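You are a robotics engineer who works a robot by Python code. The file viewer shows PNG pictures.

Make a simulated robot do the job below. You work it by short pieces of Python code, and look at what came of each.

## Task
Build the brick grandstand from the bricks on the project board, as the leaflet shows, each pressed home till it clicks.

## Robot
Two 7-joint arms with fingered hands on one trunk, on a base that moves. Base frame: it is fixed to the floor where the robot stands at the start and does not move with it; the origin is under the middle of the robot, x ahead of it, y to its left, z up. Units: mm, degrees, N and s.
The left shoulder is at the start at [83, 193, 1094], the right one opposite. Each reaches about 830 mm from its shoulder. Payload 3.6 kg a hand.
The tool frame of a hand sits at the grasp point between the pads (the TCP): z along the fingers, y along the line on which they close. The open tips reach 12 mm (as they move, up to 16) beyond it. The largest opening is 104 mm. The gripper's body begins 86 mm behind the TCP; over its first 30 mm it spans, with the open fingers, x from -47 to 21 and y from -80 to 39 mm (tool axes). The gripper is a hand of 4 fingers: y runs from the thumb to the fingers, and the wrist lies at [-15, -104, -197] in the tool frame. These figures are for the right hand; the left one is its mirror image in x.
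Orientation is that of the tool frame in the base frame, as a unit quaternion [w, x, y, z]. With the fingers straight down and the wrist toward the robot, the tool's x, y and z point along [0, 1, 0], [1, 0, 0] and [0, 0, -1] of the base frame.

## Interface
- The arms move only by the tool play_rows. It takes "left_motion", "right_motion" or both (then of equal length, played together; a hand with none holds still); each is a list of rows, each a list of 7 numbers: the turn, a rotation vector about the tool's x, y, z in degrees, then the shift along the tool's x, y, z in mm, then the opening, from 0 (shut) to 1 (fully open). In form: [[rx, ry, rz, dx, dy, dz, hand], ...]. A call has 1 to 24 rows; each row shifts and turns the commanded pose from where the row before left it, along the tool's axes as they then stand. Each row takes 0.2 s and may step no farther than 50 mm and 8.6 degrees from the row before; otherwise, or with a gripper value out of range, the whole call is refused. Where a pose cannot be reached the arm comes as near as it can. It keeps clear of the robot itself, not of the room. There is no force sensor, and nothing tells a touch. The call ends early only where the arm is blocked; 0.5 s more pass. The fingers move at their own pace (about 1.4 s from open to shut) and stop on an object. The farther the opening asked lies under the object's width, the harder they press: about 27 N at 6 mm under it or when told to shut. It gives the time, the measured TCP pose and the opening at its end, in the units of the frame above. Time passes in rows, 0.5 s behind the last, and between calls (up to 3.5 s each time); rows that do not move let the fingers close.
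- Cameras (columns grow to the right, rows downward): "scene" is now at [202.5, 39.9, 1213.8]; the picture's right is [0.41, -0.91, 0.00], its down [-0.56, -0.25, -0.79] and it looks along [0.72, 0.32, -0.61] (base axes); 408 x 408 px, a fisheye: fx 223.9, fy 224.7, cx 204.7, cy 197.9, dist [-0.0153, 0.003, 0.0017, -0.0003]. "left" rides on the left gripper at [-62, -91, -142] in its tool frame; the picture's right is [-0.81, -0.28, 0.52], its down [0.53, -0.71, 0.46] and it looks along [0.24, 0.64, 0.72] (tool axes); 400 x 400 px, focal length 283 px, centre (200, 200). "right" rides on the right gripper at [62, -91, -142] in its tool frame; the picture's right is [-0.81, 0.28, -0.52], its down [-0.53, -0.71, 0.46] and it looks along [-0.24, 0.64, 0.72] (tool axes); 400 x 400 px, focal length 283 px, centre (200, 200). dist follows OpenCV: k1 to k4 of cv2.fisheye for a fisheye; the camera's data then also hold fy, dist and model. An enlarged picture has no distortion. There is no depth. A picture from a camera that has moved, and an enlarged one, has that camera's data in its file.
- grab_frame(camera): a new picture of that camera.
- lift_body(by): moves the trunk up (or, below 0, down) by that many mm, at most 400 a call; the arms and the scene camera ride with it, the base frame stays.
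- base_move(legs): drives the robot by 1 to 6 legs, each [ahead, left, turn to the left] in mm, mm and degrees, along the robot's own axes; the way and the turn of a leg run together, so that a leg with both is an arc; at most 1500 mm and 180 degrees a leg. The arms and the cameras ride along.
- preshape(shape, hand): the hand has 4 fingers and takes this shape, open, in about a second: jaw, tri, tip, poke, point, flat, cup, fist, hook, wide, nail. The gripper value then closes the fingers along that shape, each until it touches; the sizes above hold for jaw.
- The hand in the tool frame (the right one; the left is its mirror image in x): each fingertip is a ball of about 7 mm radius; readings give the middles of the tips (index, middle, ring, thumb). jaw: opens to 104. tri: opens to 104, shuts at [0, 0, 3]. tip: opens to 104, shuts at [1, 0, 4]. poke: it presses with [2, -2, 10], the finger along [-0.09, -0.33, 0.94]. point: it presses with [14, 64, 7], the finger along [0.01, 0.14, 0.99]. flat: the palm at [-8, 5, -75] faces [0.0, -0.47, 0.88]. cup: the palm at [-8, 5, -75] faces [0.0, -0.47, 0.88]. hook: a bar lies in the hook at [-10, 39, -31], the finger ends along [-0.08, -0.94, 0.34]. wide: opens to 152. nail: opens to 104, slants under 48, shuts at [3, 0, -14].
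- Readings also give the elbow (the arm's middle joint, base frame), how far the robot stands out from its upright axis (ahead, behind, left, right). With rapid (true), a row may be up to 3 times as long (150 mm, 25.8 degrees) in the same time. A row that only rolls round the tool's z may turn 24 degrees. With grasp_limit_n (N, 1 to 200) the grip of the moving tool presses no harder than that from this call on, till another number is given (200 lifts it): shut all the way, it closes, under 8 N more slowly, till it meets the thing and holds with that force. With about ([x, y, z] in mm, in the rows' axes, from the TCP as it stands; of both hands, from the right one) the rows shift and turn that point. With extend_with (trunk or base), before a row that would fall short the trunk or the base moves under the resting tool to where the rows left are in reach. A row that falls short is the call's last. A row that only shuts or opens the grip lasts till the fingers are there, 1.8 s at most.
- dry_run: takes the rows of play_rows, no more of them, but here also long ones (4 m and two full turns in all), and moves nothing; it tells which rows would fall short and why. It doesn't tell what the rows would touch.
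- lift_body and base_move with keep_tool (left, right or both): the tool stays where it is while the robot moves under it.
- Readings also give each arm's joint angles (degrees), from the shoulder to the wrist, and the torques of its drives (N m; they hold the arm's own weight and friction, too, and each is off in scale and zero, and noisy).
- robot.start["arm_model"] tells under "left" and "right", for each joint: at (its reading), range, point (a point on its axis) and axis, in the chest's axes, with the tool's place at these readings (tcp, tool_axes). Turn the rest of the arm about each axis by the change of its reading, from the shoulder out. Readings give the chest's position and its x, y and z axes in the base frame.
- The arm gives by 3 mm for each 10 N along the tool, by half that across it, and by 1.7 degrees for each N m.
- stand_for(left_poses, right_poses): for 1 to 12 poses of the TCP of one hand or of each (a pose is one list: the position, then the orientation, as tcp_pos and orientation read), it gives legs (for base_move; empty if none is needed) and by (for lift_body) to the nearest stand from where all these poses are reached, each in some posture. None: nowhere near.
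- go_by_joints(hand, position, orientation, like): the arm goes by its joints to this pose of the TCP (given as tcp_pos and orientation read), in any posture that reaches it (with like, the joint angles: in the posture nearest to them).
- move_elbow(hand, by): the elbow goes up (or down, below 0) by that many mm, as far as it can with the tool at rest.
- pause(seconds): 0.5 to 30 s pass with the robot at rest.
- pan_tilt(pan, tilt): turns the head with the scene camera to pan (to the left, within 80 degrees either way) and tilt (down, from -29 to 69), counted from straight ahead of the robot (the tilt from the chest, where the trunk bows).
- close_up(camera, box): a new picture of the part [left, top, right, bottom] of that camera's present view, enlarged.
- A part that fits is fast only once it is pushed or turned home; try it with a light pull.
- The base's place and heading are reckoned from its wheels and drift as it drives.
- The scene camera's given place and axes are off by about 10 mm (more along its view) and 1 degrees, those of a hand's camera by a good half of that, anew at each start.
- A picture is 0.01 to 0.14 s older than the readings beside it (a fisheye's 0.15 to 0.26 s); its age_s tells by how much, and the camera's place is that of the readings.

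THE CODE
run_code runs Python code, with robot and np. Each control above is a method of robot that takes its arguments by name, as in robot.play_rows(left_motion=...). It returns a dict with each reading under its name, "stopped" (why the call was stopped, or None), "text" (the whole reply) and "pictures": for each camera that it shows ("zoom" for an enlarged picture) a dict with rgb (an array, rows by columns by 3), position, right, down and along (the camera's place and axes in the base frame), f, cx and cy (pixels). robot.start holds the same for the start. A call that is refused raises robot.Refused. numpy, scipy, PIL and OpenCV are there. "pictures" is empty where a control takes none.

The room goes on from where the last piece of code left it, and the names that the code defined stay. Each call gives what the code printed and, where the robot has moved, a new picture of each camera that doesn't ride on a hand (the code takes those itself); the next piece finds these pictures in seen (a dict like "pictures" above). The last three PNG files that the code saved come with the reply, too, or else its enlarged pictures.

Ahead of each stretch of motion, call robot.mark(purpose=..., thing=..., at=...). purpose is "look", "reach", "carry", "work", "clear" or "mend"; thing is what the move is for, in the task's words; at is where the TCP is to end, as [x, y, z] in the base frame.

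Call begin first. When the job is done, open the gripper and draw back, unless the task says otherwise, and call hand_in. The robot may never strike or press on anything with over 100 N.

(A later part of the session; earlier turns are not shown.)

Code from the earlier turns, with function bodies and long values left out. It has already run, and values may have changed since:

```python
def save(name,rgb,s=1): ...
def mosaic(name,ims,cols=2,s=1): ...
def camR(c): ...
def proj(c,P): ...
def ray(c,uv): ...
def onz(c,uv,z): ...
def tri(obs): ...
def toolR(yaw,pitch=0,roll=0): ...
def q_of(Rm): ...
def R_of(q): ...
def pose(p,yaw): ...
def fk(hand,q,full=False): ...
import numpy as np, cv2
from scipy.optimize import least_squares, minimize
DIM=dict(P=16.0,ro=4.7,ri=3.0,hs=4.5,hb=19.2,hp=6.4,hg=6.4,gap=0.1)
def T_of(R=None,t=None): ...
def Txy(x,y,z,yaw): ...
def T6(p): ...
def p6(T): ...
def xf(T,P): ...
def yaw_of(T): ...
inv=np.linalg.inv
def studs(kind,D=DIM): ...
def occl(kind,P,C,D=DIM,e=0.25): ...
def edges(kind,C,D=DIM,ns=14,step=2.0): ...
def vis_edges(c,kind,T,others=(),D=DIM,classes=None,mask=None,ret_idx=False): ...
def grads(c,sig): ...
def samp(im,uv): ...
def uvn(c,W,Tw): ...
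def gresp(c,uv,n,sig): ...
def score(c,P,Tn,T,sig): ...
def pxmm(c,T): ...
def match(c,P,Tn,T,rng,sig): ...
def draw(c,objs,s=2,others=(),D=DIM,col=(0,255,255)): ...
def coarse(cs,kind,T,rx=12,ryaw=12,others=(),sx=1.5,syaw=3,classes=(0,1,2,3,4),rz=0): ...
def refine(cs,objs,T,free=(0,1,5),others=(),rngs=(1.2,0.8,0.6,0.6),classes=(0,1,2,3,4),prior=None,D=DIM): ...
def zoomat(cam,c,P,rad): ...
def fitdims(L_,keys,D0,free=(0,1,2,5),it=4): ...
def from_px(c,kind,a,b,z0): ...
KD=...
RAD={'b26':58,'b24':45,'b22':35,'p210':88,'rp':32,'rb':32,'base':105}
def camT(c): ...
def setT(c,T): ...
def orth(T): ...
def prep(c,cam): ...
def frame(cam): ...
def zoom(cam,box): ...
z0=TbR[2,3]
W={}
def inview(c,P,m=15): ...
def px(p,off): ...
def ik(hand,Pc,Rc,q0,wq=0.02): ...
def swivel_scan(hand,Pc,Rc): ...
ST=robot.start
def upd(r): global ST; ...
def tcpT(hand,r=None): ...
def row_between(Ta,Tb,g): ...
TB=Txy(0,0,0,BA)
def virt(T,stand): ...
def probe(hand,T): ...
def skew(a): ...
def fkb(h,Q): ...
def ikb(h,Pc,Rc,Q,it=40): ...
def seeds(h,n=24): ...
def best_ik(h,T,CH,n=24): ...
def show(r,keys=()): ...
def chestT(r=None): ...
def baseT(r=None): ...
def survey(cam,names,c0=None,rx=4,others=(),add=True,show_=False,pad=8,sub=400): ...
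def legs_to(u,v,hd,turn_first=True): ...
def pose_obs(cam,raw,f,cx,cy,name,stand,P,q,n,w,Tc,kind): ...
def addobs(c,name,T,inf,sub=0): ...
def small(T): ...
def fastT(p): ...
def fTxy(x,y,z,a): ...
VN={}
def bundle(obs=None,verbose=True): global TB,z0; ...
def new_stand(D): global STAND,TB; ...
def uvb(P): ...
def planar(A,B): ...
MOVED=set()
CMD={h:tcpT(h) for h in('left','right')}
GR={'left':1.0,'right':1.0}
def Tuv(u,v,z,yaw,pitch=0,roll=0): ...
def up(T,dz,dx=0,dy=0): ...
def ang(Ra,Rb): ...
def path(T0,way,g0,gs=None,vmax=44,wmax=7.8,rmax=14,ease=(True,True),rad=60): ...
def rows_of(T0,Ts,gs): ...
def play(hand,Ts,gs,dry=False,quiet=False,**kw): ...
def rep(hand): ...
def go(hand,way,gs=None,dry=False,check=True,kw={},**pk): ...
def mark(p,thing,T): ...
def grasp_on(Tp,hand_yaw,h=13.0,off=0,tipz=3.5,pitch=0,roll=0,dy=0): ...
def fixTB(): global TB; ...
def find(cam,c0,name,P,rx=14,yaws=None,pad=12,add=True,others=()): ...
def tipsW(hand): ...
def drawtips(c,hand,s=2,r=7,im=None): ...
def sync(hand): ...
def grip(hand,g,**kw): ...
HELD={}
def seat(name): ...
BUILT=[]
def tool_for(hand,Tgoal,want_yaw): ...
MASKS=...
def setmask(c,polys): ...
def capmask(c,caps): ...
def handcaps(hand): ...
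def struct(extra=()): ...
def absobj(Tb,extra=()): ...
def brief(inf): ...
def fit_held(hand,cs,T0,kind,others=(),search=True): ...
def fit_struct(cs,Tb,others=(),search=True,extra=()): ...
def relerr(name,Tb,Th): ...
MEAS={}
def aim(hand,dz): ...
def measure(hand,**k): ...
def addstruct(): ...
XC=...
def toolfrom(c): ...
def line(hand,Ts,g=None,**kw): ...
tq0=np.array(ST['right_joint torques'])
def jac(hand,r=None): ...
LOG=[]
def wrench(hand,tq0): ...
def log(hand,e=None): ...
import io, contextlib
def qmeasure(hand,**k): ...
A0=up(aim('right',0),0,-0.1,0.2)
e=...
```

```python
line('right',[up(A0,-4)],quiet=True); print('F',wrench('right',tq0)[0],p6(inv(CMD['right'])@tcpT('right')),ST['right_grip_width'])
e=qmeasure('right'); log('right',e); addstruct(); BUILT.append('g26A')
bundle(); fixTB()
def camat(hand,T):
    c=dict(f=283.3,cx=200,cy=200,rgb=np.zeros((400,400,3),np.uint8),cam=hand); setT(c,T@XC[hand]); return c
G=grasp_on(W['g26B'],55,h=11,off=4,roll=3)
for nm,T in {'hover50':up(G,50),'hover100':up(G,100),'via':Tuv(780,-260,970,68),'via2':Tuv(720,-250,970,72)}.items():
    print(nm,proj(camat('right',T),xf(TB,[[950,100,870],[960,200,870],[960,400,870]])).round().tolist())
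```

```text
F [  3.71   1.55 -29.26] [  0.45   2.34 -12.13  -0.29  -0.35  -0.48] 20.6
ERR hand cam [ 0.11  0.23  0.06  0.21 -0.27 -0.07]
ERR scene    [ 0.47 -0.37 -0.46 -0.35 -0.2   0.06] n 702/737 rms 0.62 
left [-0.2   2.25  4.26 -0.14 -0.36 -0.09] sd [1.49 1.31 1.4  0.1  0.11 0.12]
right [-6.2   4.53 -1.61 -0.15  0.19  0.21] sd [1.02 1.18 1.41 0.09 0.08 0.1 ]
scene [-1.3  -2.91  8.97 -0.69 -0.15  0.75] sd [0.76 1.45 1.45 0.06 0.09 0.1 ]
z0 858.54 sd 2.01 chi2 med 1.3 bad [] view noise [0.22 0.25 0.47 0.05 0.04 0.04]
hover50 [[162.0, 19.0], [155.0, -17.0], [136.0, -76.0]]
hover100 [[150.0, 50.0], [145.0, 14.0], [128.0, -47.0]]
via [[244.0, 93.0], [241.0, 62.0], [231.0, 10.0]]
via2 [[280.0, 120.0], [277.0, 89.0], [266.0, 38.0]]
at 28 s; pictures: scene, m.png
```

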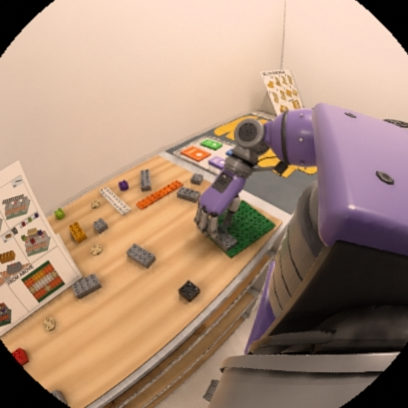

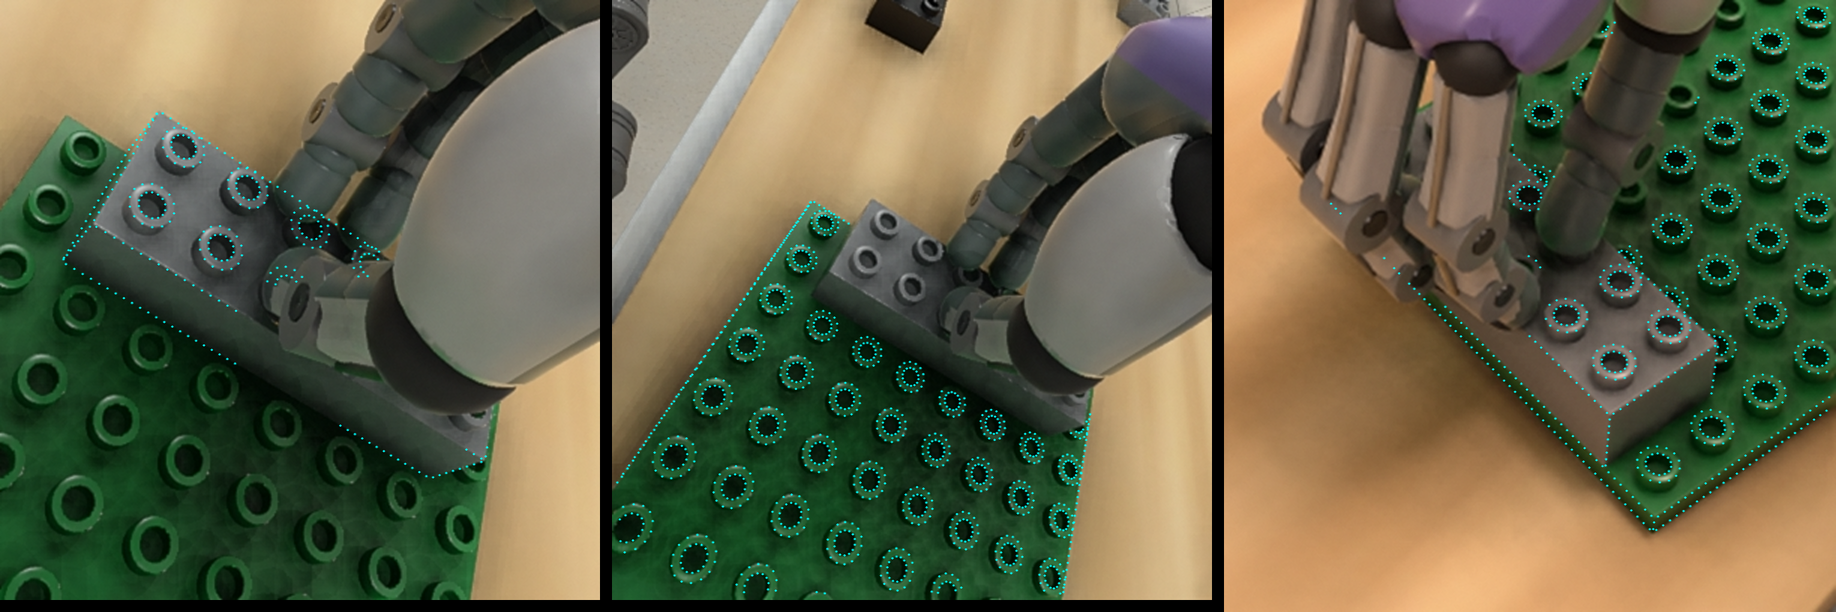

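```python
del HELD['right']
W['g26A']=W['base']@seat('g26A')
mark('reach','second grey 2x6 brick',G)
Hv=up(G,80,-18,0); Hv[:3,:3]=TB[:3,:3]@toolR(60,0,2)
go('right',[up(A0,70),up(Hv,15,-50),Hv],[0.22,0.45,0.5])
cR=frame('right')
za=zoomat('right',cR,xf(TB,[950,150,875]),80); zb_=zoom('right',[100,0,260,160])
mosaic('a.png',[cv2.resize(cR['rgb'],(600,600)),cv2.resize(zb_['rgb'],(600,600)),cv2.resize(za['rgb'],(600,600))],3)
```

```text
12 rows: every row is in reach
right t 31.1 uv [ 861.26 -257.94  952.2 ] meas-cmd(tool) [ 1.71  2.67  0.9  -0.37 -0.   -0.28] w 51.1 q [112.8, 69.0, -89.2, 40.8, 128.0, -76.1, -73.9] elb [ 546. -293. 1163.] chest z 1185.3
at 31 s; pictures: scene, a.png
```

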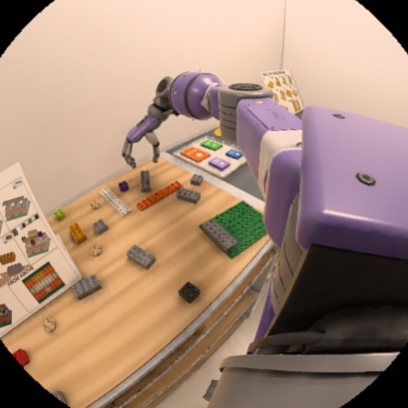

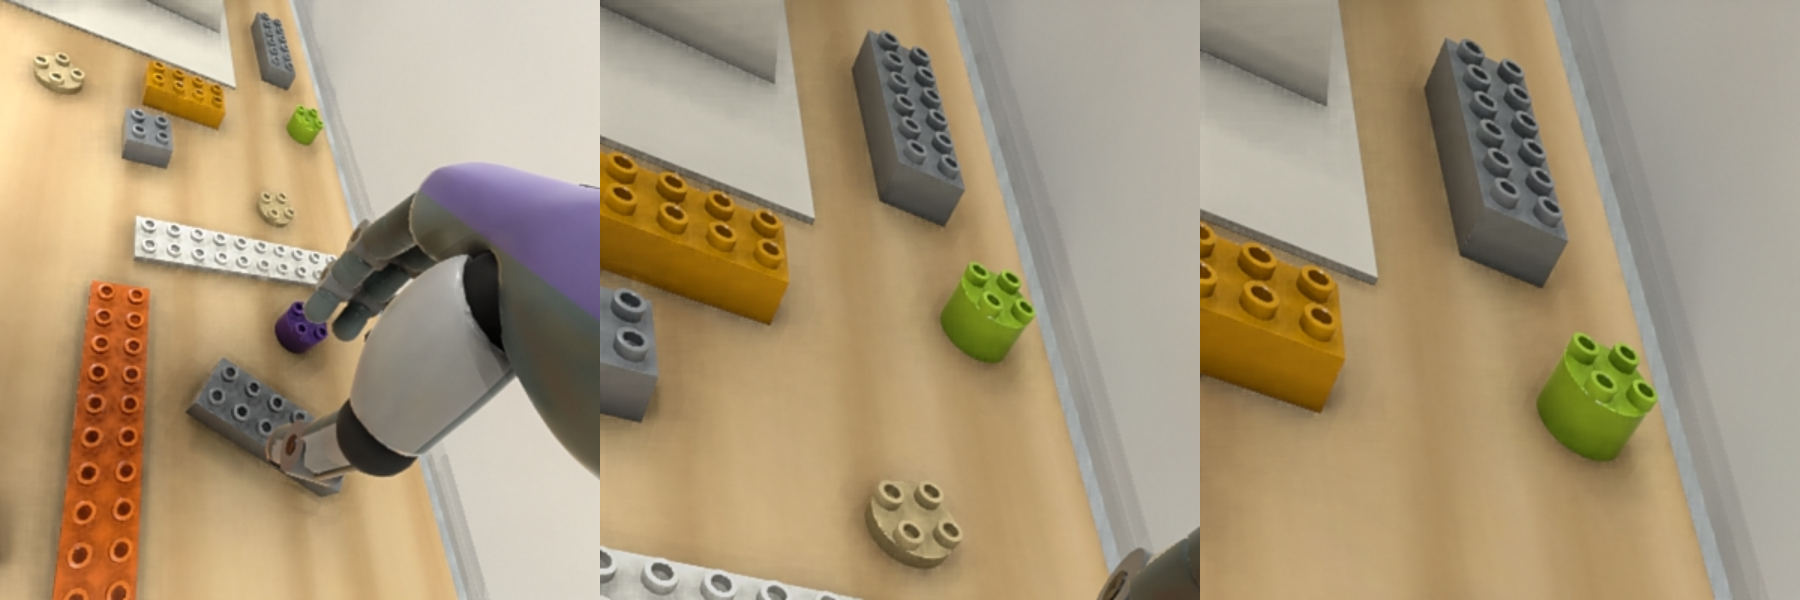

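```python
KD['g26C']='b26'
im=find('right',cR,'g26C',xf(TB,[955,145,0]),yaws=np.arange(80,140,15))
MASKS['open']=[np.array([(405,195),(425,170),(470,158),(540,175),(600,185),(600,480),(565,450),(515,375),(480,410),(420,460),(385,482),(350,480),(340,500),(300,495),(262,455),(268,425),(335,405),(352,365),(345,345),(300,315),(345,235),(375,215)])/1.5]
def survey(cam,names,c0=None,rx=4,others=(),add=True,pad=8,mk='open',sub=0):
    c0=c0 or frame(cam); out={}; ims=[]
    for k in names:
        if not inview(c0,W[k][:3,3],25): continue
        c=zoomat(cam,c0,W[k][:3,3]+[0,0,8],RAD[KD[k]]+pad)
        if cam!='scene': c=setmask(c,MASKS[mk])
        else: c=capmask(c,handcaps('left')+handcaps('right'))
        ot=list(others)+([(KD[n],W['base']@seat(n)) for n in BUILT] if k=='base' else [])
        if len(vis_edges(c,KD[k],W[k],ot)[0])<60: print(cam,k,'hidden'); continue
        T,s_=coarse([c],KD[k],W[k],rx=rx,ryaw=1,sx=1 if rx<7 else 1.5,syaw=1,others=ot); T,inf=refine([c],KD[k],T,others=ot)
        d=(p6(T)-p6(W[k]))[[0,1,5]]
        T2,inf2=refine([c],KD[k],T,free=(0,1,2,5) if k!='base' else range(6),others=ot)
        print(cam,k,d,'score',round(s_,2),'rms',inf['rms'],inf2['rms'],'dz',inf2['d'][2])
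        if s_>0.3:
            out[k]=T
            if add: addobs(c,k,T2,inf2)
        ims.append(draw(c,[(KD[k],T2)],s=1,others=ot))
    return out,ims
out,ims=survey('right',['g26B','orangeB','white','g22B','yellow','lime','tanC','tanB'],cR)
bundle(); fixTB()
zb_=prep(zb_,'right'); k=400/600
for nm,uv,z in [('foot corner',(813-600,220),z0),('strut corner',(775-600,82),z0+2),('board back',(1012-600,200),z0),('board back',(1105-600,550),z0),('wall line',(1035-600,200),z0-6),('wall line',(1135-600,545),z0-6)]:
    print(nm,uvb(onz(zb_,np.array(uv)*k,z))[0])
print(uvb(W['g26C'][:3,3]),yaw_of(inv(TB)@W['g26C']))
zc=zoom('right',[150,0,300,150]); 
mosaic('a.png',[im,ims[0],zc['rgb']],3,1.4)
```

```text
g26C [948.56 137.34 858.54] 89.5 score 0.49 1.27
right g26B [-0.33 -1.67  0.26] score 0.55 rms 0.69 0.57 dz -2.14
right orangeB [ 0.58 -1.46  0.18] score 0.53 rms 0.96 0.71 dz -1.68
right white [-0.1  -2.87  0.14] score 0.53 rms 0.94 0.59 dz -1.93
right g22B [ 0.26 -4.3   0.16] score 0.57 rms 1.01 0.54 dz -3.54
right yellow [ 0.17 -5.57  0.25] score 0.37 rms 1.18 0.71 dz -3.86
right lime [-1.59 -6.4   0.11] score 0.52 rms 0.9 0.89 dz -5.17
right tanC [-0.64 -3.82  0.2 ] score 0.59 rms 0.77 0.7 dz -2.79
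right tanB [ 1.22 -4.78  0.18] score 0.54 rms 0.91 0.59 dz -3.48
left [-0.45  2.18  4.4  -0.11 -0.34 -0.07] sd [1.45 1.26 1.37 0.1  0.1  0.11]
right [-6.06  4.2  -1.99 -0.14  0.23  0.28] sd [1.02 1.15 1.4  0.07 0.07 0.08]
scene [-1.54 -3.03  8.85 -0.69 -0.12  0.77] sd [0.67 1.43 1.45 0.05 0.08 0.08]
z0 858.68 sd 1.99 chi2 med 1.2 bad [] view noise [0.23 0.31 0.48 0.06 0.05 0.06]
foot corner [900.98  63.33 858.68]
strut corner [892.82 145.16 860.68]
board back [1010.37  136.53  858.68]
board back [1003.28  -74.45  858.68]
wall line [1032.45  156.89  852.68]
wall line [1026.61  -61.68  852.68]
[[952.3  145.3  858.68]] 89.71638562169764
at 31 s; pictures: a.png
```

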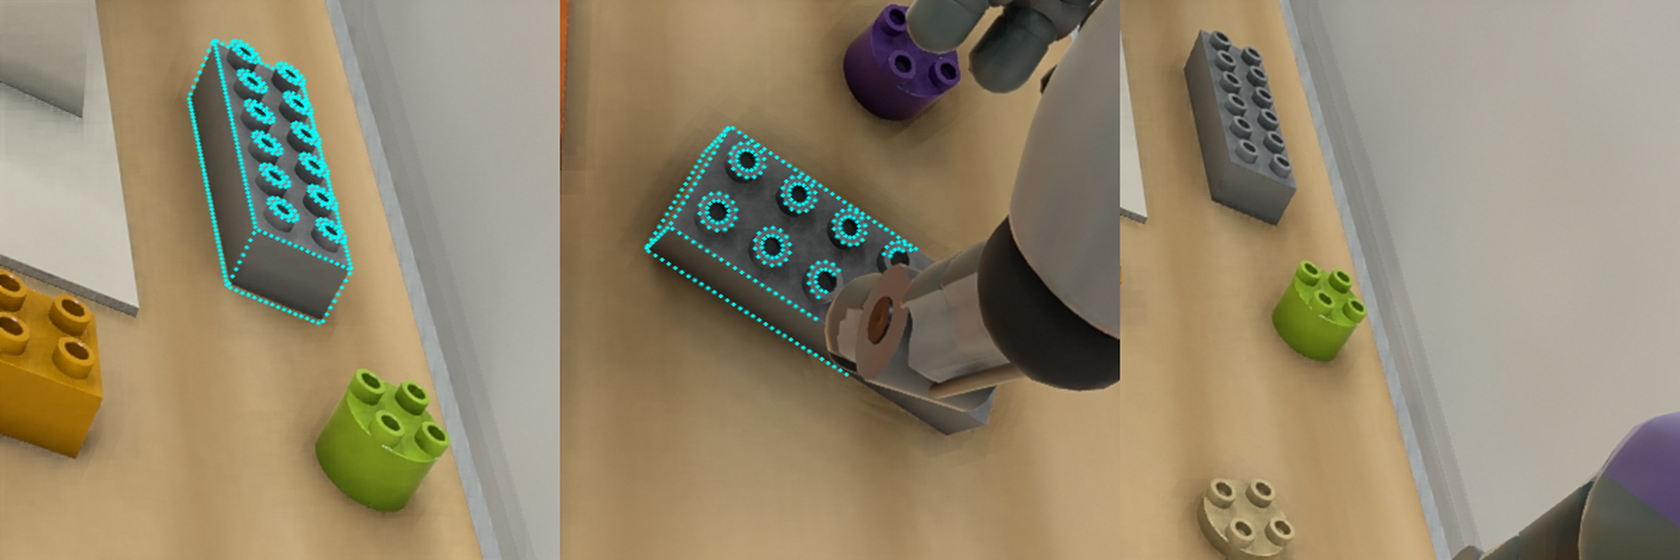

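```python
c2=frame('right'); print(p6(inv(cR['raw'])@c2['raw']), np.abs(c2['rgb'].astype(int)-cR['rgb']).mean())
print(p6(inv(CMD['right'])@toolfrom(c2)), p6(inv(CMD['right'])@toolfrom(cR)))
out,ims=survey('right',['g26B','orangeB','white','yellow'],c2,add=False)
print({k:v.round(2) for k,v in list(VN.items())[-4:]})
```

```text
[0. 0. 0. 0. 0. 0.] 11.25184375
[-0.06  2.7   2.02 -0.31 -0.09 -0.27] [-0.06  2.7   2.02 -0.31 -0.09 -0.27]
right g26B [-0.33 -1.29  0.19] score 0.56 rms 0.68 0.57 dz -1.49
right orangeB [ 0.27 -1.12  0.11] score 0.61 rms 0.89 0.72 dz -1.23
right white [-0.19 -2.19  0.12] score 0.57 rms 0.81 0.6 dz -1.39
right yellow [ 0.18 -4.32  0.21] score 0.6 rms 1.09 0.71 dz -3.25
{('scene', np.float64(315.1), np.float64(160.1), np.float64(1289.2)): array([ 0.16,  0.17,  0.37, -0.04,  0.06,  0.02]), ('right', np.float64(566.8), np.float64(-142.6), np.float64(1037.2)): array([0.11, 0.04, 1.08, 0.07, 0.02, 0.  ]), ('right', np.float64(562.4), np.float64(-144.3), np.float64(1035.2)): array([-0.7 ,  0.79, -0.07, -0.08, -0.1 , -0.01]), ('right', np.float64(827.9), np.float64(-43.2), np.float64(1094.9)): array([ 0.32, -0.63, -0.7 ,  0.13,  0.08,  0.15])}
at 31 s; pictures: 301_zoom.png, 302_zoom.png, 303_zoom.png
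```

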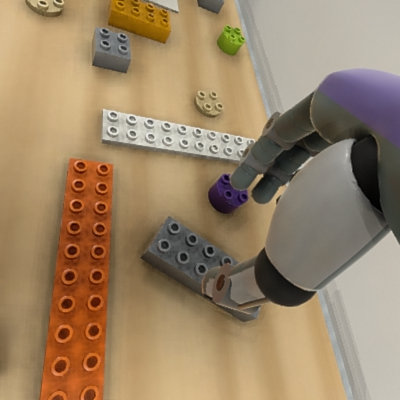

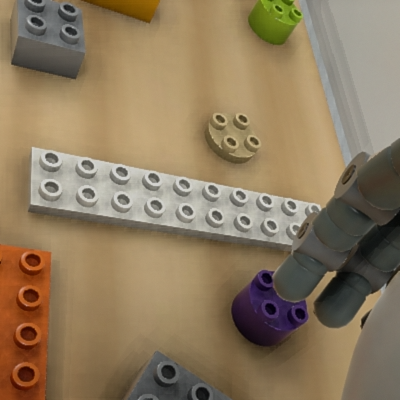

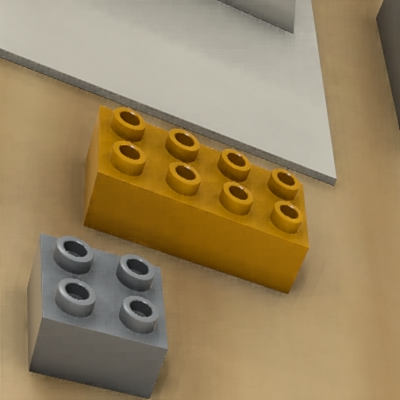

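```python
def locate(hand,name,mk='open',others=(),rx=4,img=None):
    "the piece as the hand camera sees it now; returns its pose and the map from the picture's frame to the commanded one"
    c0=frame(hand); kind=KD[name]; c=setmask(zoomat(hand,c0,W[name][:3,3]+[0,0,8],min(RAD[kind],75)+6),MASKS[mk])
    T,s_=coarse([c],kind,W[name],rx=rx,ryaw=2,sx=1,syaw=1,others=others); T,inf=refine([c],kind,T,others=others)
    T,inf=refine([c],kind,T,free=(0,1,2,5),others=others,prior=[5,5,0.7,5]); Tt=toolfrom(c0)
    print(name,'vs map',p6(inv(W[name])@T),'score',round(s_,2),brief(inf))
    if img: save(img,draw(c,[(kind,T)],2,others=others))
    return T,CMD[hand]@inv(Tt)
def take(hand,name,Tp,Mx):
    HELD[hand]=(name,inv(CMD[hand])@Mx@Tp); MOVED.add(name)
Tp,Mx=locate('right','g26B')
G=Mx@grasp_on(Tp,55,h=11,off=4,roll=3); mark('reach','second grey 2x6 brick',G)
go('right',[up(G,35),G],[0.48,0.46])
grip('right',0.0,grasp_limit_n=8); rep('right'); take('right','g26B',Tp,Mx)
def look_held(hand,mk='jaw',img='h.png'):
    name,H=HELD[hand]; kind=KD[name]; c0=frame(hand); Tt=toolfrom(c0); Th=Tt@H
    z1=zoomat(hand,c0,Th[:3,3]+[0,0,10],min(RAD[kind],62)+2)
    Th,i1=fit_held(hand,[setmask(z1,MASKS[mk][:1])],Th,kind); print('held',brief(i1),'moved',p6(inv(H)@inv(Tt)@Th)); HELD[hand]=(name,inv(Tt)@Th)
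    print('tips in piece frame',xf(inv(HELD[hand][1]),ST[hand+'_fingertips']).round(1).tolist())
    z2=zoomat('scene',frame('scene'),Th[:3,3]+[0,0,12],min(RAD[kind],60))
    mosaic(img,[drawtips(z1,hand,im=draw(setmask(z1,MASKS[mk][:1]),[(kind,Th)])),cv2.resize(z2['rgb'],(816,816),interpolation=cv2.INTER_CUBIC)],2,0.85)
look_held('right')
```

```text
g26B vs map [ 0.35 -0.63 -1.3   0.    0.    0.22] score 0.56 n 281/302 rms 0.68 sd [0.18 0.4  0.78 0.22]
5 rows: every row is in reach
right t 32.5 uv [ 879.2  -261.86  873.2 ] meas-cmd(tool) [ 0.29  3.12  0.64 -0.46 -0.03 -0.31] w 47.9 q [103.1, 57.3, -92.1, 19.0, 139.4, -73.9, -83.6] elb [ 583. -241. 1124.] chest z 1183.3
grip 17.6 [[5.4, 16.5, 4.6], [-11.3, 16.1, 5.8], [-27.9, 16.0, 1.0], [0.3, -22.9, 4.0]] None
right t 33.8 uv [ 878.6  -261.13  875.5 ] meas-cmd(tool) [ 1.32  3.36 -1.61 -0.59 -0.13 -0.31] w 17.6 q [103.5, 57.3, -92.2, 19.1, 139.3, -74.0, -83.4] elb [ 585. -241. 1126.] chest z 1183.3
held n 286/296 rms 0.58 sd [0.21 0.31 0.37 0.45 0.37 0.24] moved [ 0.02 -4.18 -2.74  0.19 -0.41 -1.48]
tips in piece frame [[-9.9, 20.5, 12.9], [6.7, 20.5, 10.7], [23.5, 20.8, 14.5], [-3.8, -18.8, 13.3]]
at 34 s; pictures: scene, h.png
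```

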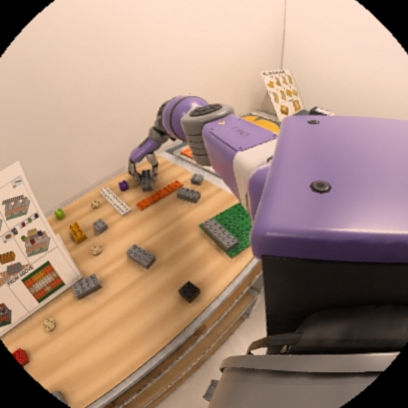

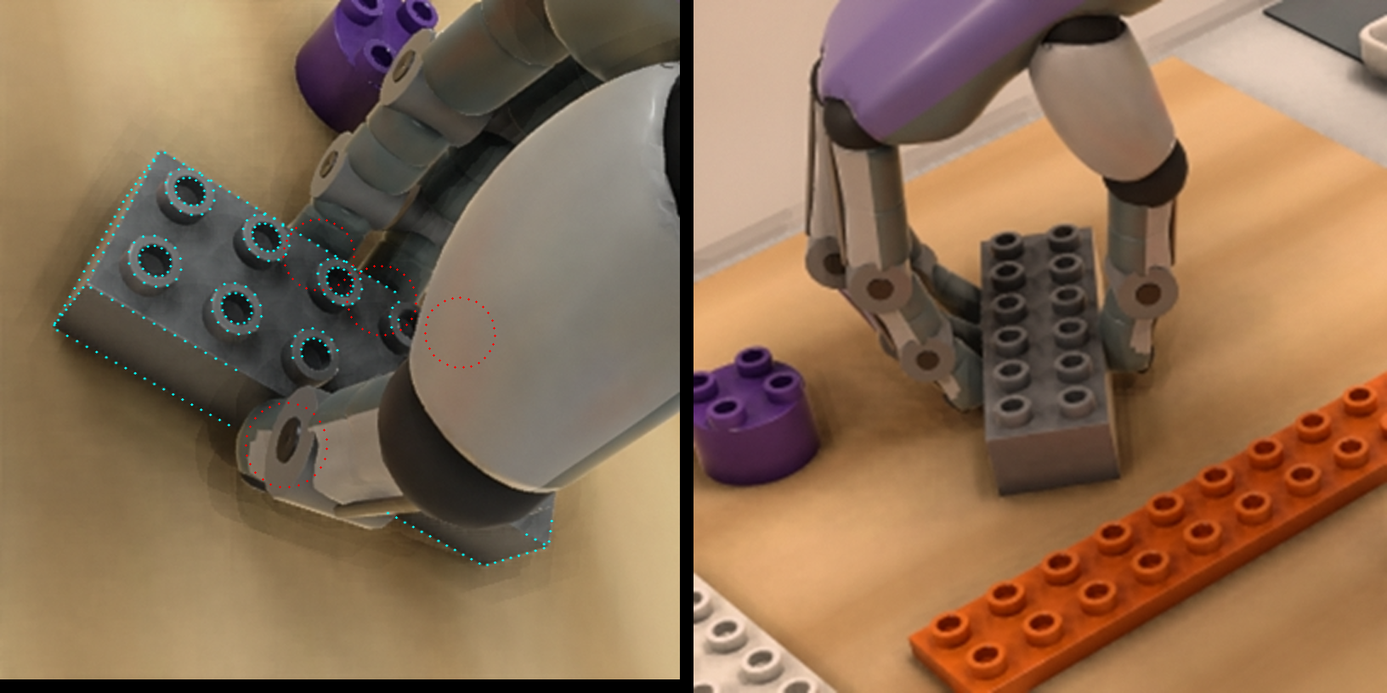

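```python
CMD['right']=CMD['right']@T6(np.array([0.29,3.0,0.8,-0.4,-0.03,-0.3]))
def locate(hand,name,mk='open',others=(),rx=4,img=None):
    c0=frame(hand); kind=KD[name]; c=setmask(zoomat(hand,c0,W[name][:3,3]+[0,0,8],min(RAD[kind],75)+6),MASKS[mk])
    T,s_=coarse([c],kind,W[name],rx=rx,ryaw=2,sx=1,syaw=1,others=others); T,inf=refine([c],kind,T,others=others)
    T,inf=refine([c],kind,T,free=(0,1,2,5),others=others,prior=[5,5,2,5]); CMD[hand]=toolfrom(c0)
    print(name,'vs map',p6(inv(W[name])@T),'score',round(s_,2),brief(inf))
    if img: save(img,draw(c,[(kind,T)],2,others=others))
    assert s_>0.3
    return T
def take(hand,name,Tp):
    HELD[hand]=(name,inv(CMD[hand])@Tp); MOVED.add(name)
P=tool_for('right',W['base']@seat('g26B'),78); mark('carry','second grey 2x6 brick',P)
G=CMD['right']
go('right',[up(G,65,-12),up(P,70),up(P,10)])
e=measure('right')
```

```text
13 rows: every row is in reach
right t 36.9 uv [ 540.79 -298.    891.  ] meas-cmd(tool) [ 1.22  0.58 -0.   -0.1   0.04  0.24] w 0.0 q [116.0, 124.2, -105.3, 104.9, 125.3, -73.1, -89.1] elb [ 274. -380. 1170.] chest z 1183.4
held n 205/610 rms 1.11 sd [0.33 0.53 0.69 0.86 0.62 0.36] moved in hand [-3.36 -3.84  1.34 -3.51 -0.75  5.79]
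struct n 2144/2275 rms 0.79 sd [0.04 0.06 0.09 0.09 0.08 0.03] vs map [ 0.11 -2.8   0.02 -0.02 -0.05 -0.13]
ERR hand cam [-2.96 -1.48 10.49 -3.42 -0.83  5.68]
ERR scene    [-2.89 -1.71 10.41 -2.54 -0.52  4.06] n 1211/1326 rms 0.67 sd [0.21 0.28 0.36 0.07 0.08 0.05] | n 64/238 rms 1.23 sd [0.9  1.28 1.59 1.38 1.21 1.01]
at 37 s; pictures: scene, m.png
```

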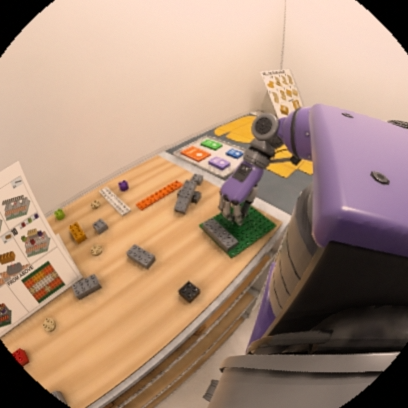

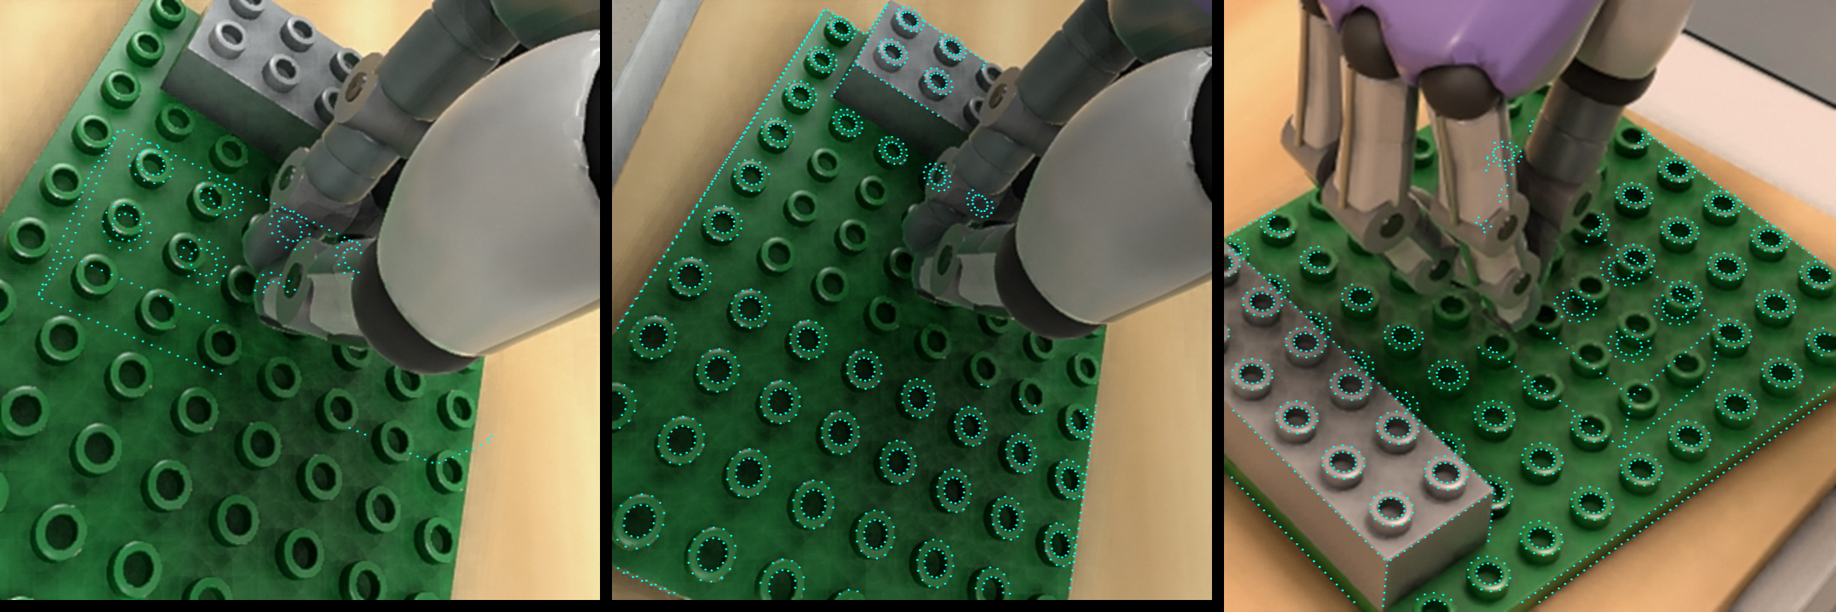

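```python
del HELD['right']
cS=frame('scene'); cR=frame('right')
za=zoomat('scene',cS,xf(TB,[730,-305,885]),70); zb_=zoomat('scene',cS,xf(TB,[780,-270,875]),170)
mosaic('a.png',[cv2.resize(za['rgb'],(800,800),interpolation=cv2.INTER_CUBIC),cv2.resize(zb_['rgb'],(800,800),interpolation=cv2.INTER_CUBIC)],2)
print(ST['right_fingertips'])
```

```text
[[6.3, 3.7, 4.0], [-10.4, 1.9, 3.6], [-27.4, 3.7, -0.2], [-1.0, -5.0, 2.0]]
at 37 s; pictures: a.png
```

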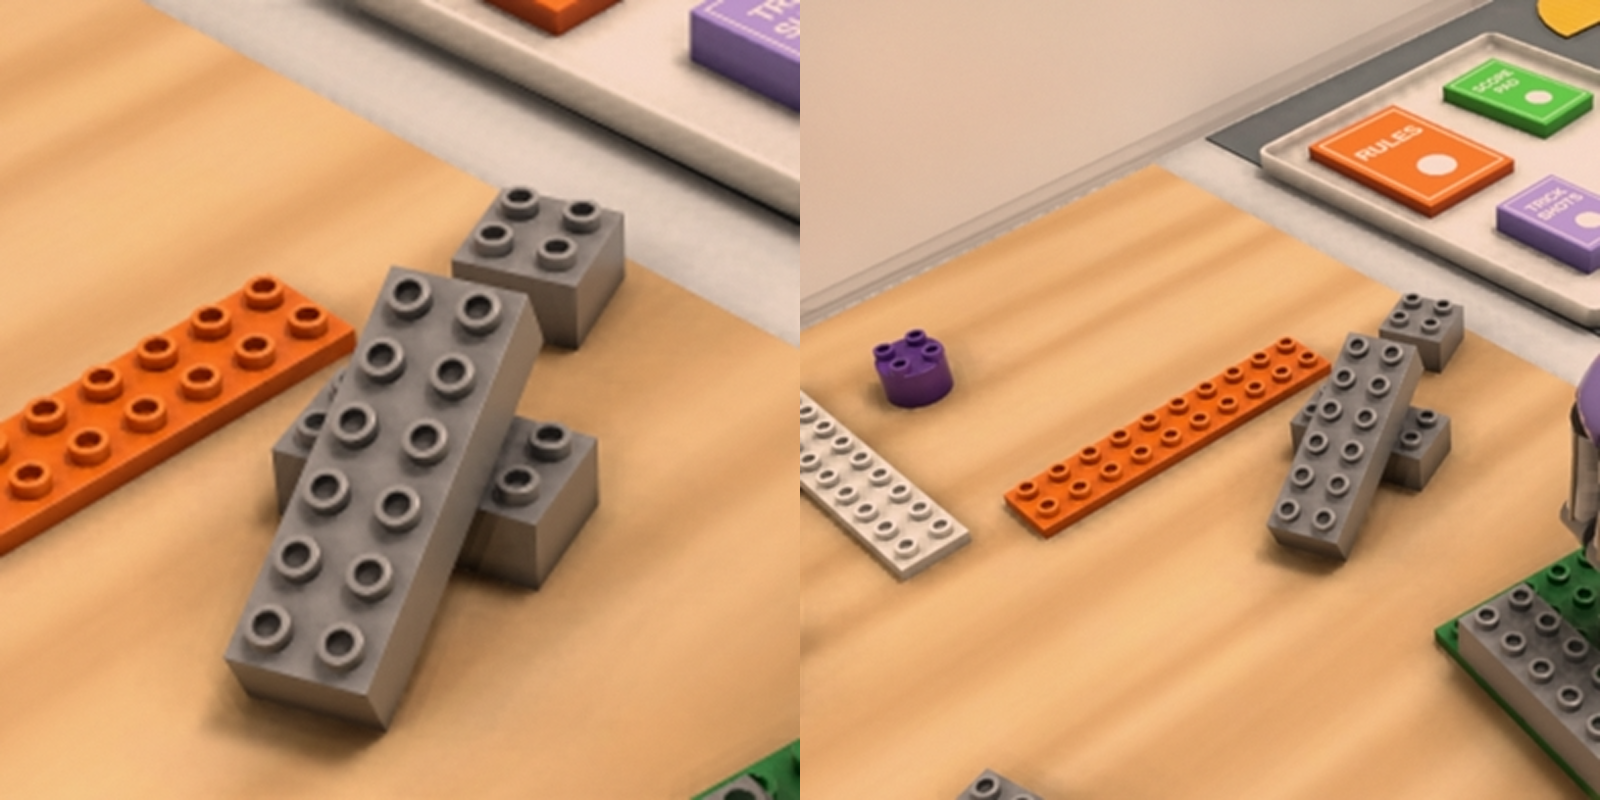

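```python
def pnp(c,P,uv,T0):
    s=least_squares(lambda x:(proj(c,xf(T0@T6(x),P))-uv).ravel(),np.zeros(6)); return T0@T6(s.x),np.abs(s.fun).max()
k=408/800; zt=DIM['hb']+DIM['hs']
uv=np.array([(268,626),(342,647),(408,294),(479,308),(326,491),(397,507)])*k
Pm=np.array([(-40,8,zt),(-40,-8,zt),(40,8,zt),(40,-8,zt),(-8,8,zt),(-8,-8,zt)])
T,er=pnp(za,Pm,uv,TB@Txy(715,-290,875,-60)); T,inf=refine([za],'b26',T,free=range(6)); print(er,brief(inf))
Tc,s_=coarse([za],'b24',W['g24C'],rx=8,ryaw=10,sx=1,syaw=2,others=[('b26',T)]); Tc,inf=refine([za],'b24',Tc,others=[('b26',T)]); print(s_,p6(inv(W['g24C'])@Tc))
W['g26B']=T; W['g24C']=Tc; MOVED.add('g24C')
print((inv(TB)@T).round(2), xf(T,[[-48,16,0],[-48,-16,0],[48,16,0],[48,-16,0]])[:,2]-z0)
save('a.png',draw(za,[('b26',T),('b24',Tc)],2))
```

```text
0.8163191613972458 n 528/552 rms 0.50 sd [0.77 0.67 1.46 0.43 0.4  0.18]
0.5109657133624806 [-0.85  0.09  0.    0.    0.    0.59]
[[   0.32    0.93   -0.15  710.53]
 [  -0.86    0.36    0.36 -282.15]
 [   0.39    0.01    0.92  877.17]
 [   0.      0.      0.      1.  ]] [-0.16 -0.47 37.46 37.15]
at 37 s; pictures: a.png
```

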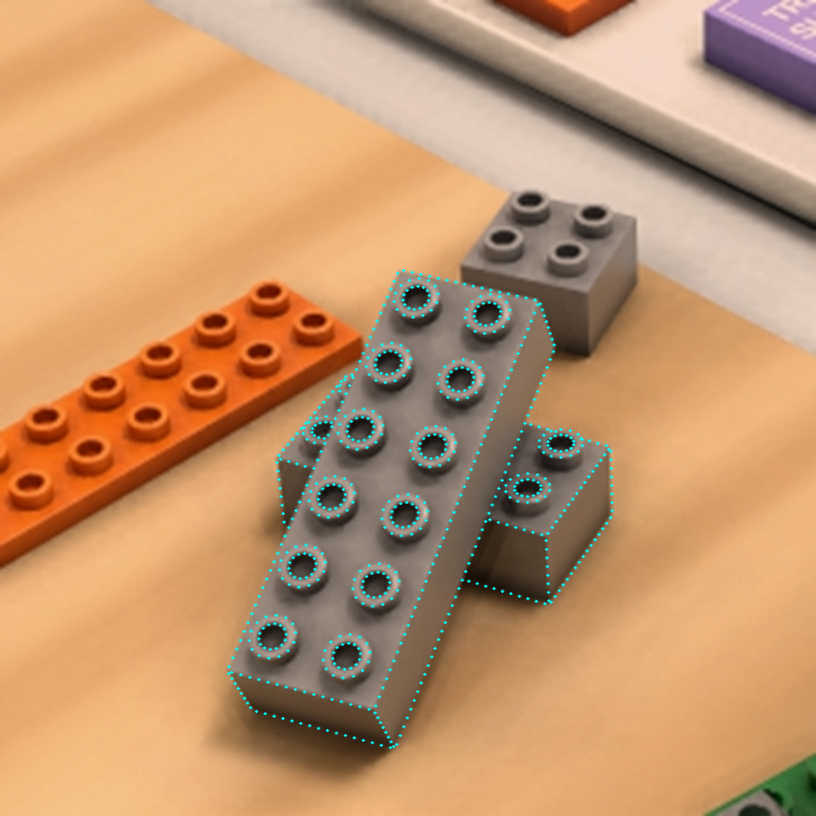

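```python
def grasp_on(Tp,hand_yaw,h=11.5,off=0,tipz=3.5,pitch=0,roll=0,dy=0):
    R0w=TB[:3,:3]@toolR(hand_yaw); k=min(range(4),key=lambda k:ang(Tp[:3,:3]@toolR(90*k),R0w))
    R0=Tp[:3,:3]@toolR(90*k); Rm=Tp[:3,:3]@toolR(90*k,pitch,roll)
    return T_of(Rm,Tp[:3,3]+Tp[:3,2]*h+R0[:,0]*off+R0[:,1]*dy-Rm[:,2]*tipz)
def back(T,d): return T@T_of(t=[0,0,-d])
def shape(hand,s):
    r=upd(robot.preshape(shape=s,hand=hand)); GR[hand]=1.0; print(s,ST[hand+'_grip_width'],ST[hand+'_fingertips'],r['stopped']); 
G=grasp_on(W['g26B'],20,off=3); mark('mend','fallen grey 2x6 brick',G)
go('right',[up(CMD['right'],70),back(G,60)],[0.3,1.0])
shape('right','tri')
cR=frame('right'); z2=zoomat('scene',frame('scene'),tcpT('right')[:3,3],110)
mosaic('a.png',[drawtips(cR,'right',im=draw(cR,[('b26',W['g26B'])])),drawtips(z2,'right')])
```

```text
13 rows: every row is in reach
right t 40.0 uv [ 697.99 -253.64  945.9 ] meas-cmd(tool) [-1.32 -0.9  -0.43  0.02 -0.17 -0.04] w 95.4 q [106.1, 112.8, -90.6, 131.2, 47.8, -51.7, 26.9] elb [ 336. -385. 1191.] chest z 1182.3
tri 96.4 [[7.7, 58.0, 2.8], [-9.2, 58.7, 4.0], [-24.1, -7.9, -53.4], [0.0, -59.0, 1.9]] None
at 42 s; pictures: scene, a.png
```

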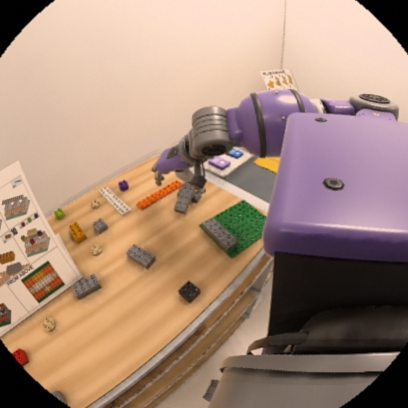

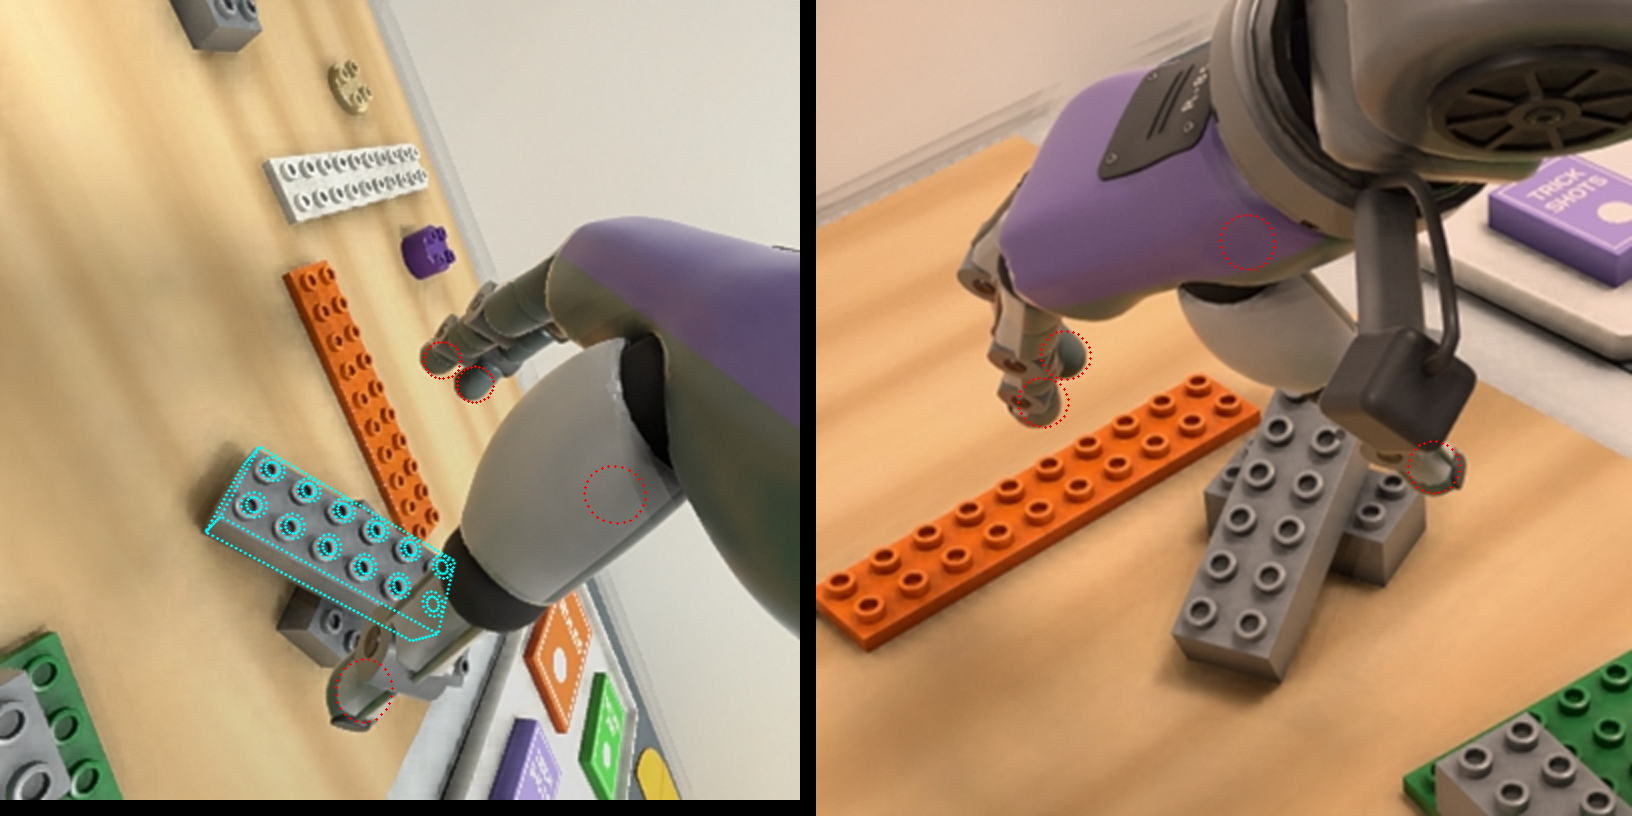

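```python
c0=frame('right'); c=setmask(zoomat('right',c0,W['g26B'][:3,3]+[0,0,8],64),MASKS['open'])
T,s_=coarse([c],'b26',W['g26B'],rx=3,ryaw=1,sx=1,syaw=1,rz=2); Tp,inf=refine([c],'b26',T,free=range(6),prior=[3,3,3,1,1,1]); print(p6(inv(W['g26B'])@Tp),s_,brief(inf))
CMD['right']=toolfrom(c0)
G=grasp_on(Tp,20,h=11.5,off=2)
Ts,gs=path(CMD['right'],[back(G,30),G],0.45,[0.45,0.45],vmax=16)
play('right',Ts,gs)
grip('right',0.235,grasp_limit_n=12); rep('right'); take('right','g26B',Tp)
look_held('right')
```

```text
[-1.19 -0.83 -0.89  0.05 -0.3  -0.18] 0.6156412227078062 n 365/381 rms 0.58 sd [0.24 0.32 0.49 0.41 0.45 0.24]
right t 47.1 uv [ 705.38 -273.42  889.  ] meas-cmd(tool) [ 1.27 -0.76 -0.72  0.3   0.19  0.1 ] w 46.3 q [103.6, 109.9, -100.0, 124.5, 37.0, -42.4, 33.7] elb [ 351. -382. 1186.] chest z 1182.3
grip 26.8 [[7.8, 18.2, 3.9], [-8.5, 18.4, 3.2], [-24.6, -6.9, -61.3], [0.2, -17.5, 2.8]] None
right t 48.8 uv [ 706.7  -273.23  891.2 ] meas-cmd(tool) [ 0.14  0.58 -2.61 -0.02  0.08  0.06] w 26.8 q [103.7, 110.2, -99.8, 124.9, 36.9, -42.4, 33.7] elb [ 350. -383. 1188.] chest z 1182.3
held n 270/290 rms 0.60 sd [0.25 0.39 0.44 0.45 0.41 0.27] moved [-0.13 -1.   -3.   -1.28  1.73  0.04]
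tips in piece frame [[-10.1, 18.9, 14.2], [6.2, 19.1, 15.4], [20.3, -7.7, 79.8], [-2.5, -16.8, 14.8]]
at 49 s; pictures: scene, h.png
```

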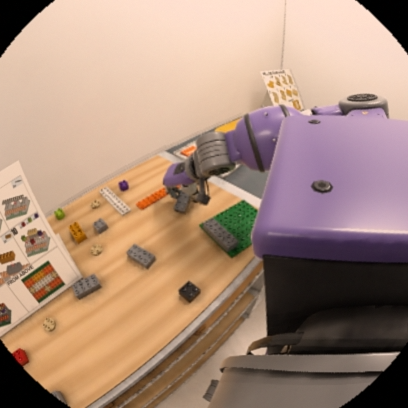

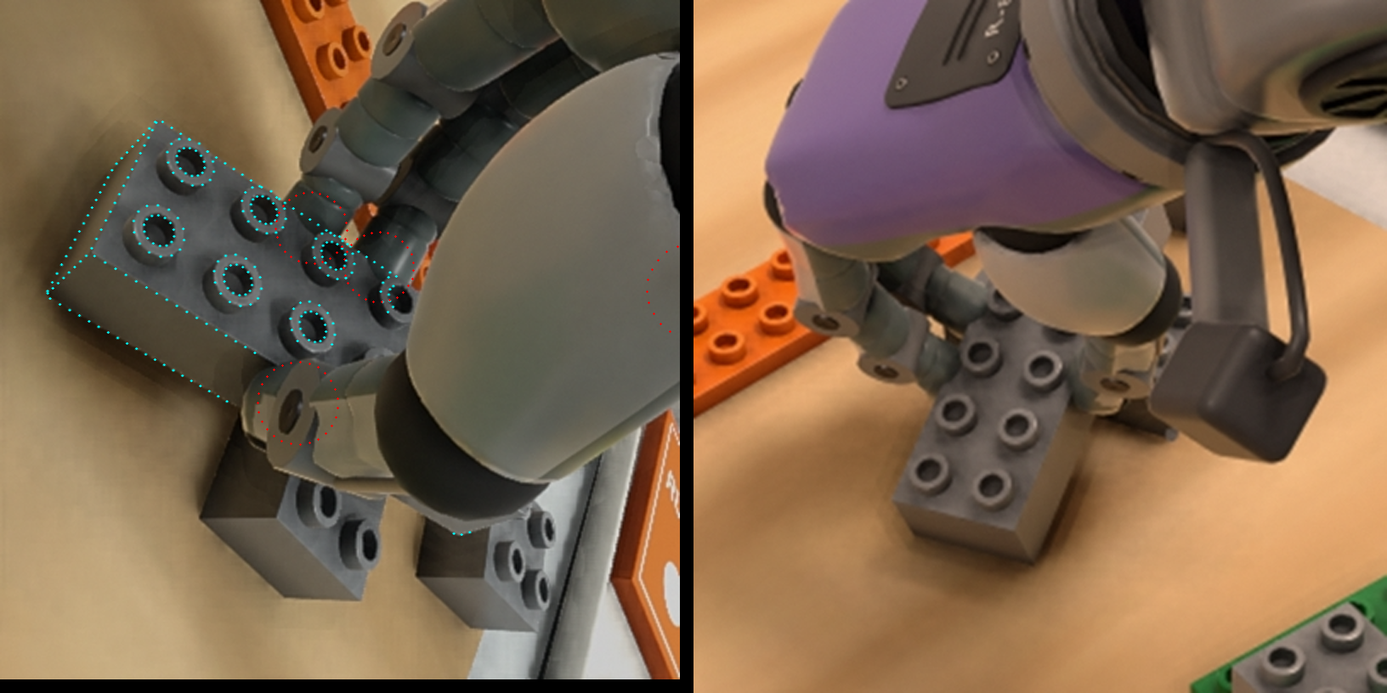

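```python
G=CMD['right']; mark('mend','fallen grey 2x6 brick',up(G,14))
line('right',[up(G,4),up(G,9),up(G,14)]); print(ST['right_fingertips'])
look_held('right')
r=upd(robot.pause(seconds=1.0)); rep('right'); print(ST['right_fingertips'])
look_held('right')
```

```text
right t 50.1 uv [ 705.4  -274.91  903.6 ] meas-cmd(tool) [-0.25 -1.25 -0.72  0.2   0.24  0.12] w 21.3 q [105.0, 111.4, -98.2, 125.7, 40.5, -43.9, 30.4] elb [ 344. -382. 1188.] chest z 1182.7
[[8.7, 16.5, 4.7], [-8.2, 17.5, 4.6], [-25.5, -6.2, -60.3], [0.2, -20.3, 3.3]]
held n 283/304 rms 0.52 sd [0.28 0.38 0.44 0.45 0.41 0.27] moved [-0.23 -1.35 -3.03 -0.28  1.17  1.07]
tips in piece frame [[-10.7, 18.7, 16.3], [6.2, 19.3, 17.2], [19.7, -6.4, 82.3], [-3.0, -18.3, 17.1]]
right t 51.1 uv [ 705.72 -274.59  903.6 ] meas-cmd(tool) [-0.08 -0.84 -0.79  0.2   0.24  0.12] w 22.7 q [105.0, 111.3, -98.2, 125.7, 40.5, -43.9, 30.4] elb [ 344. -382. 1188.] chest z 1182.7
[[8.7, 16.5, 4.7], [-7.3, 17.6, 4.3], [-24.6, -7.1, -57.5], [0.1, -20.8, 2.3]]
held n 288/306 rms 0.54 sd [0.29 0.37 0.43 0.43 0.39 0.25] moved [-1.47 -0.02 -0.28  1.46  3.42 -0.18]
tips in piece frame [[-10.3, 19.1, 15.5], [5.6, 19.9, 17.6], [15.6, -5.1, 80.9], [-2.5, -18.4, 18.7]]
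at 51 s; pictures: scene, h.png
```

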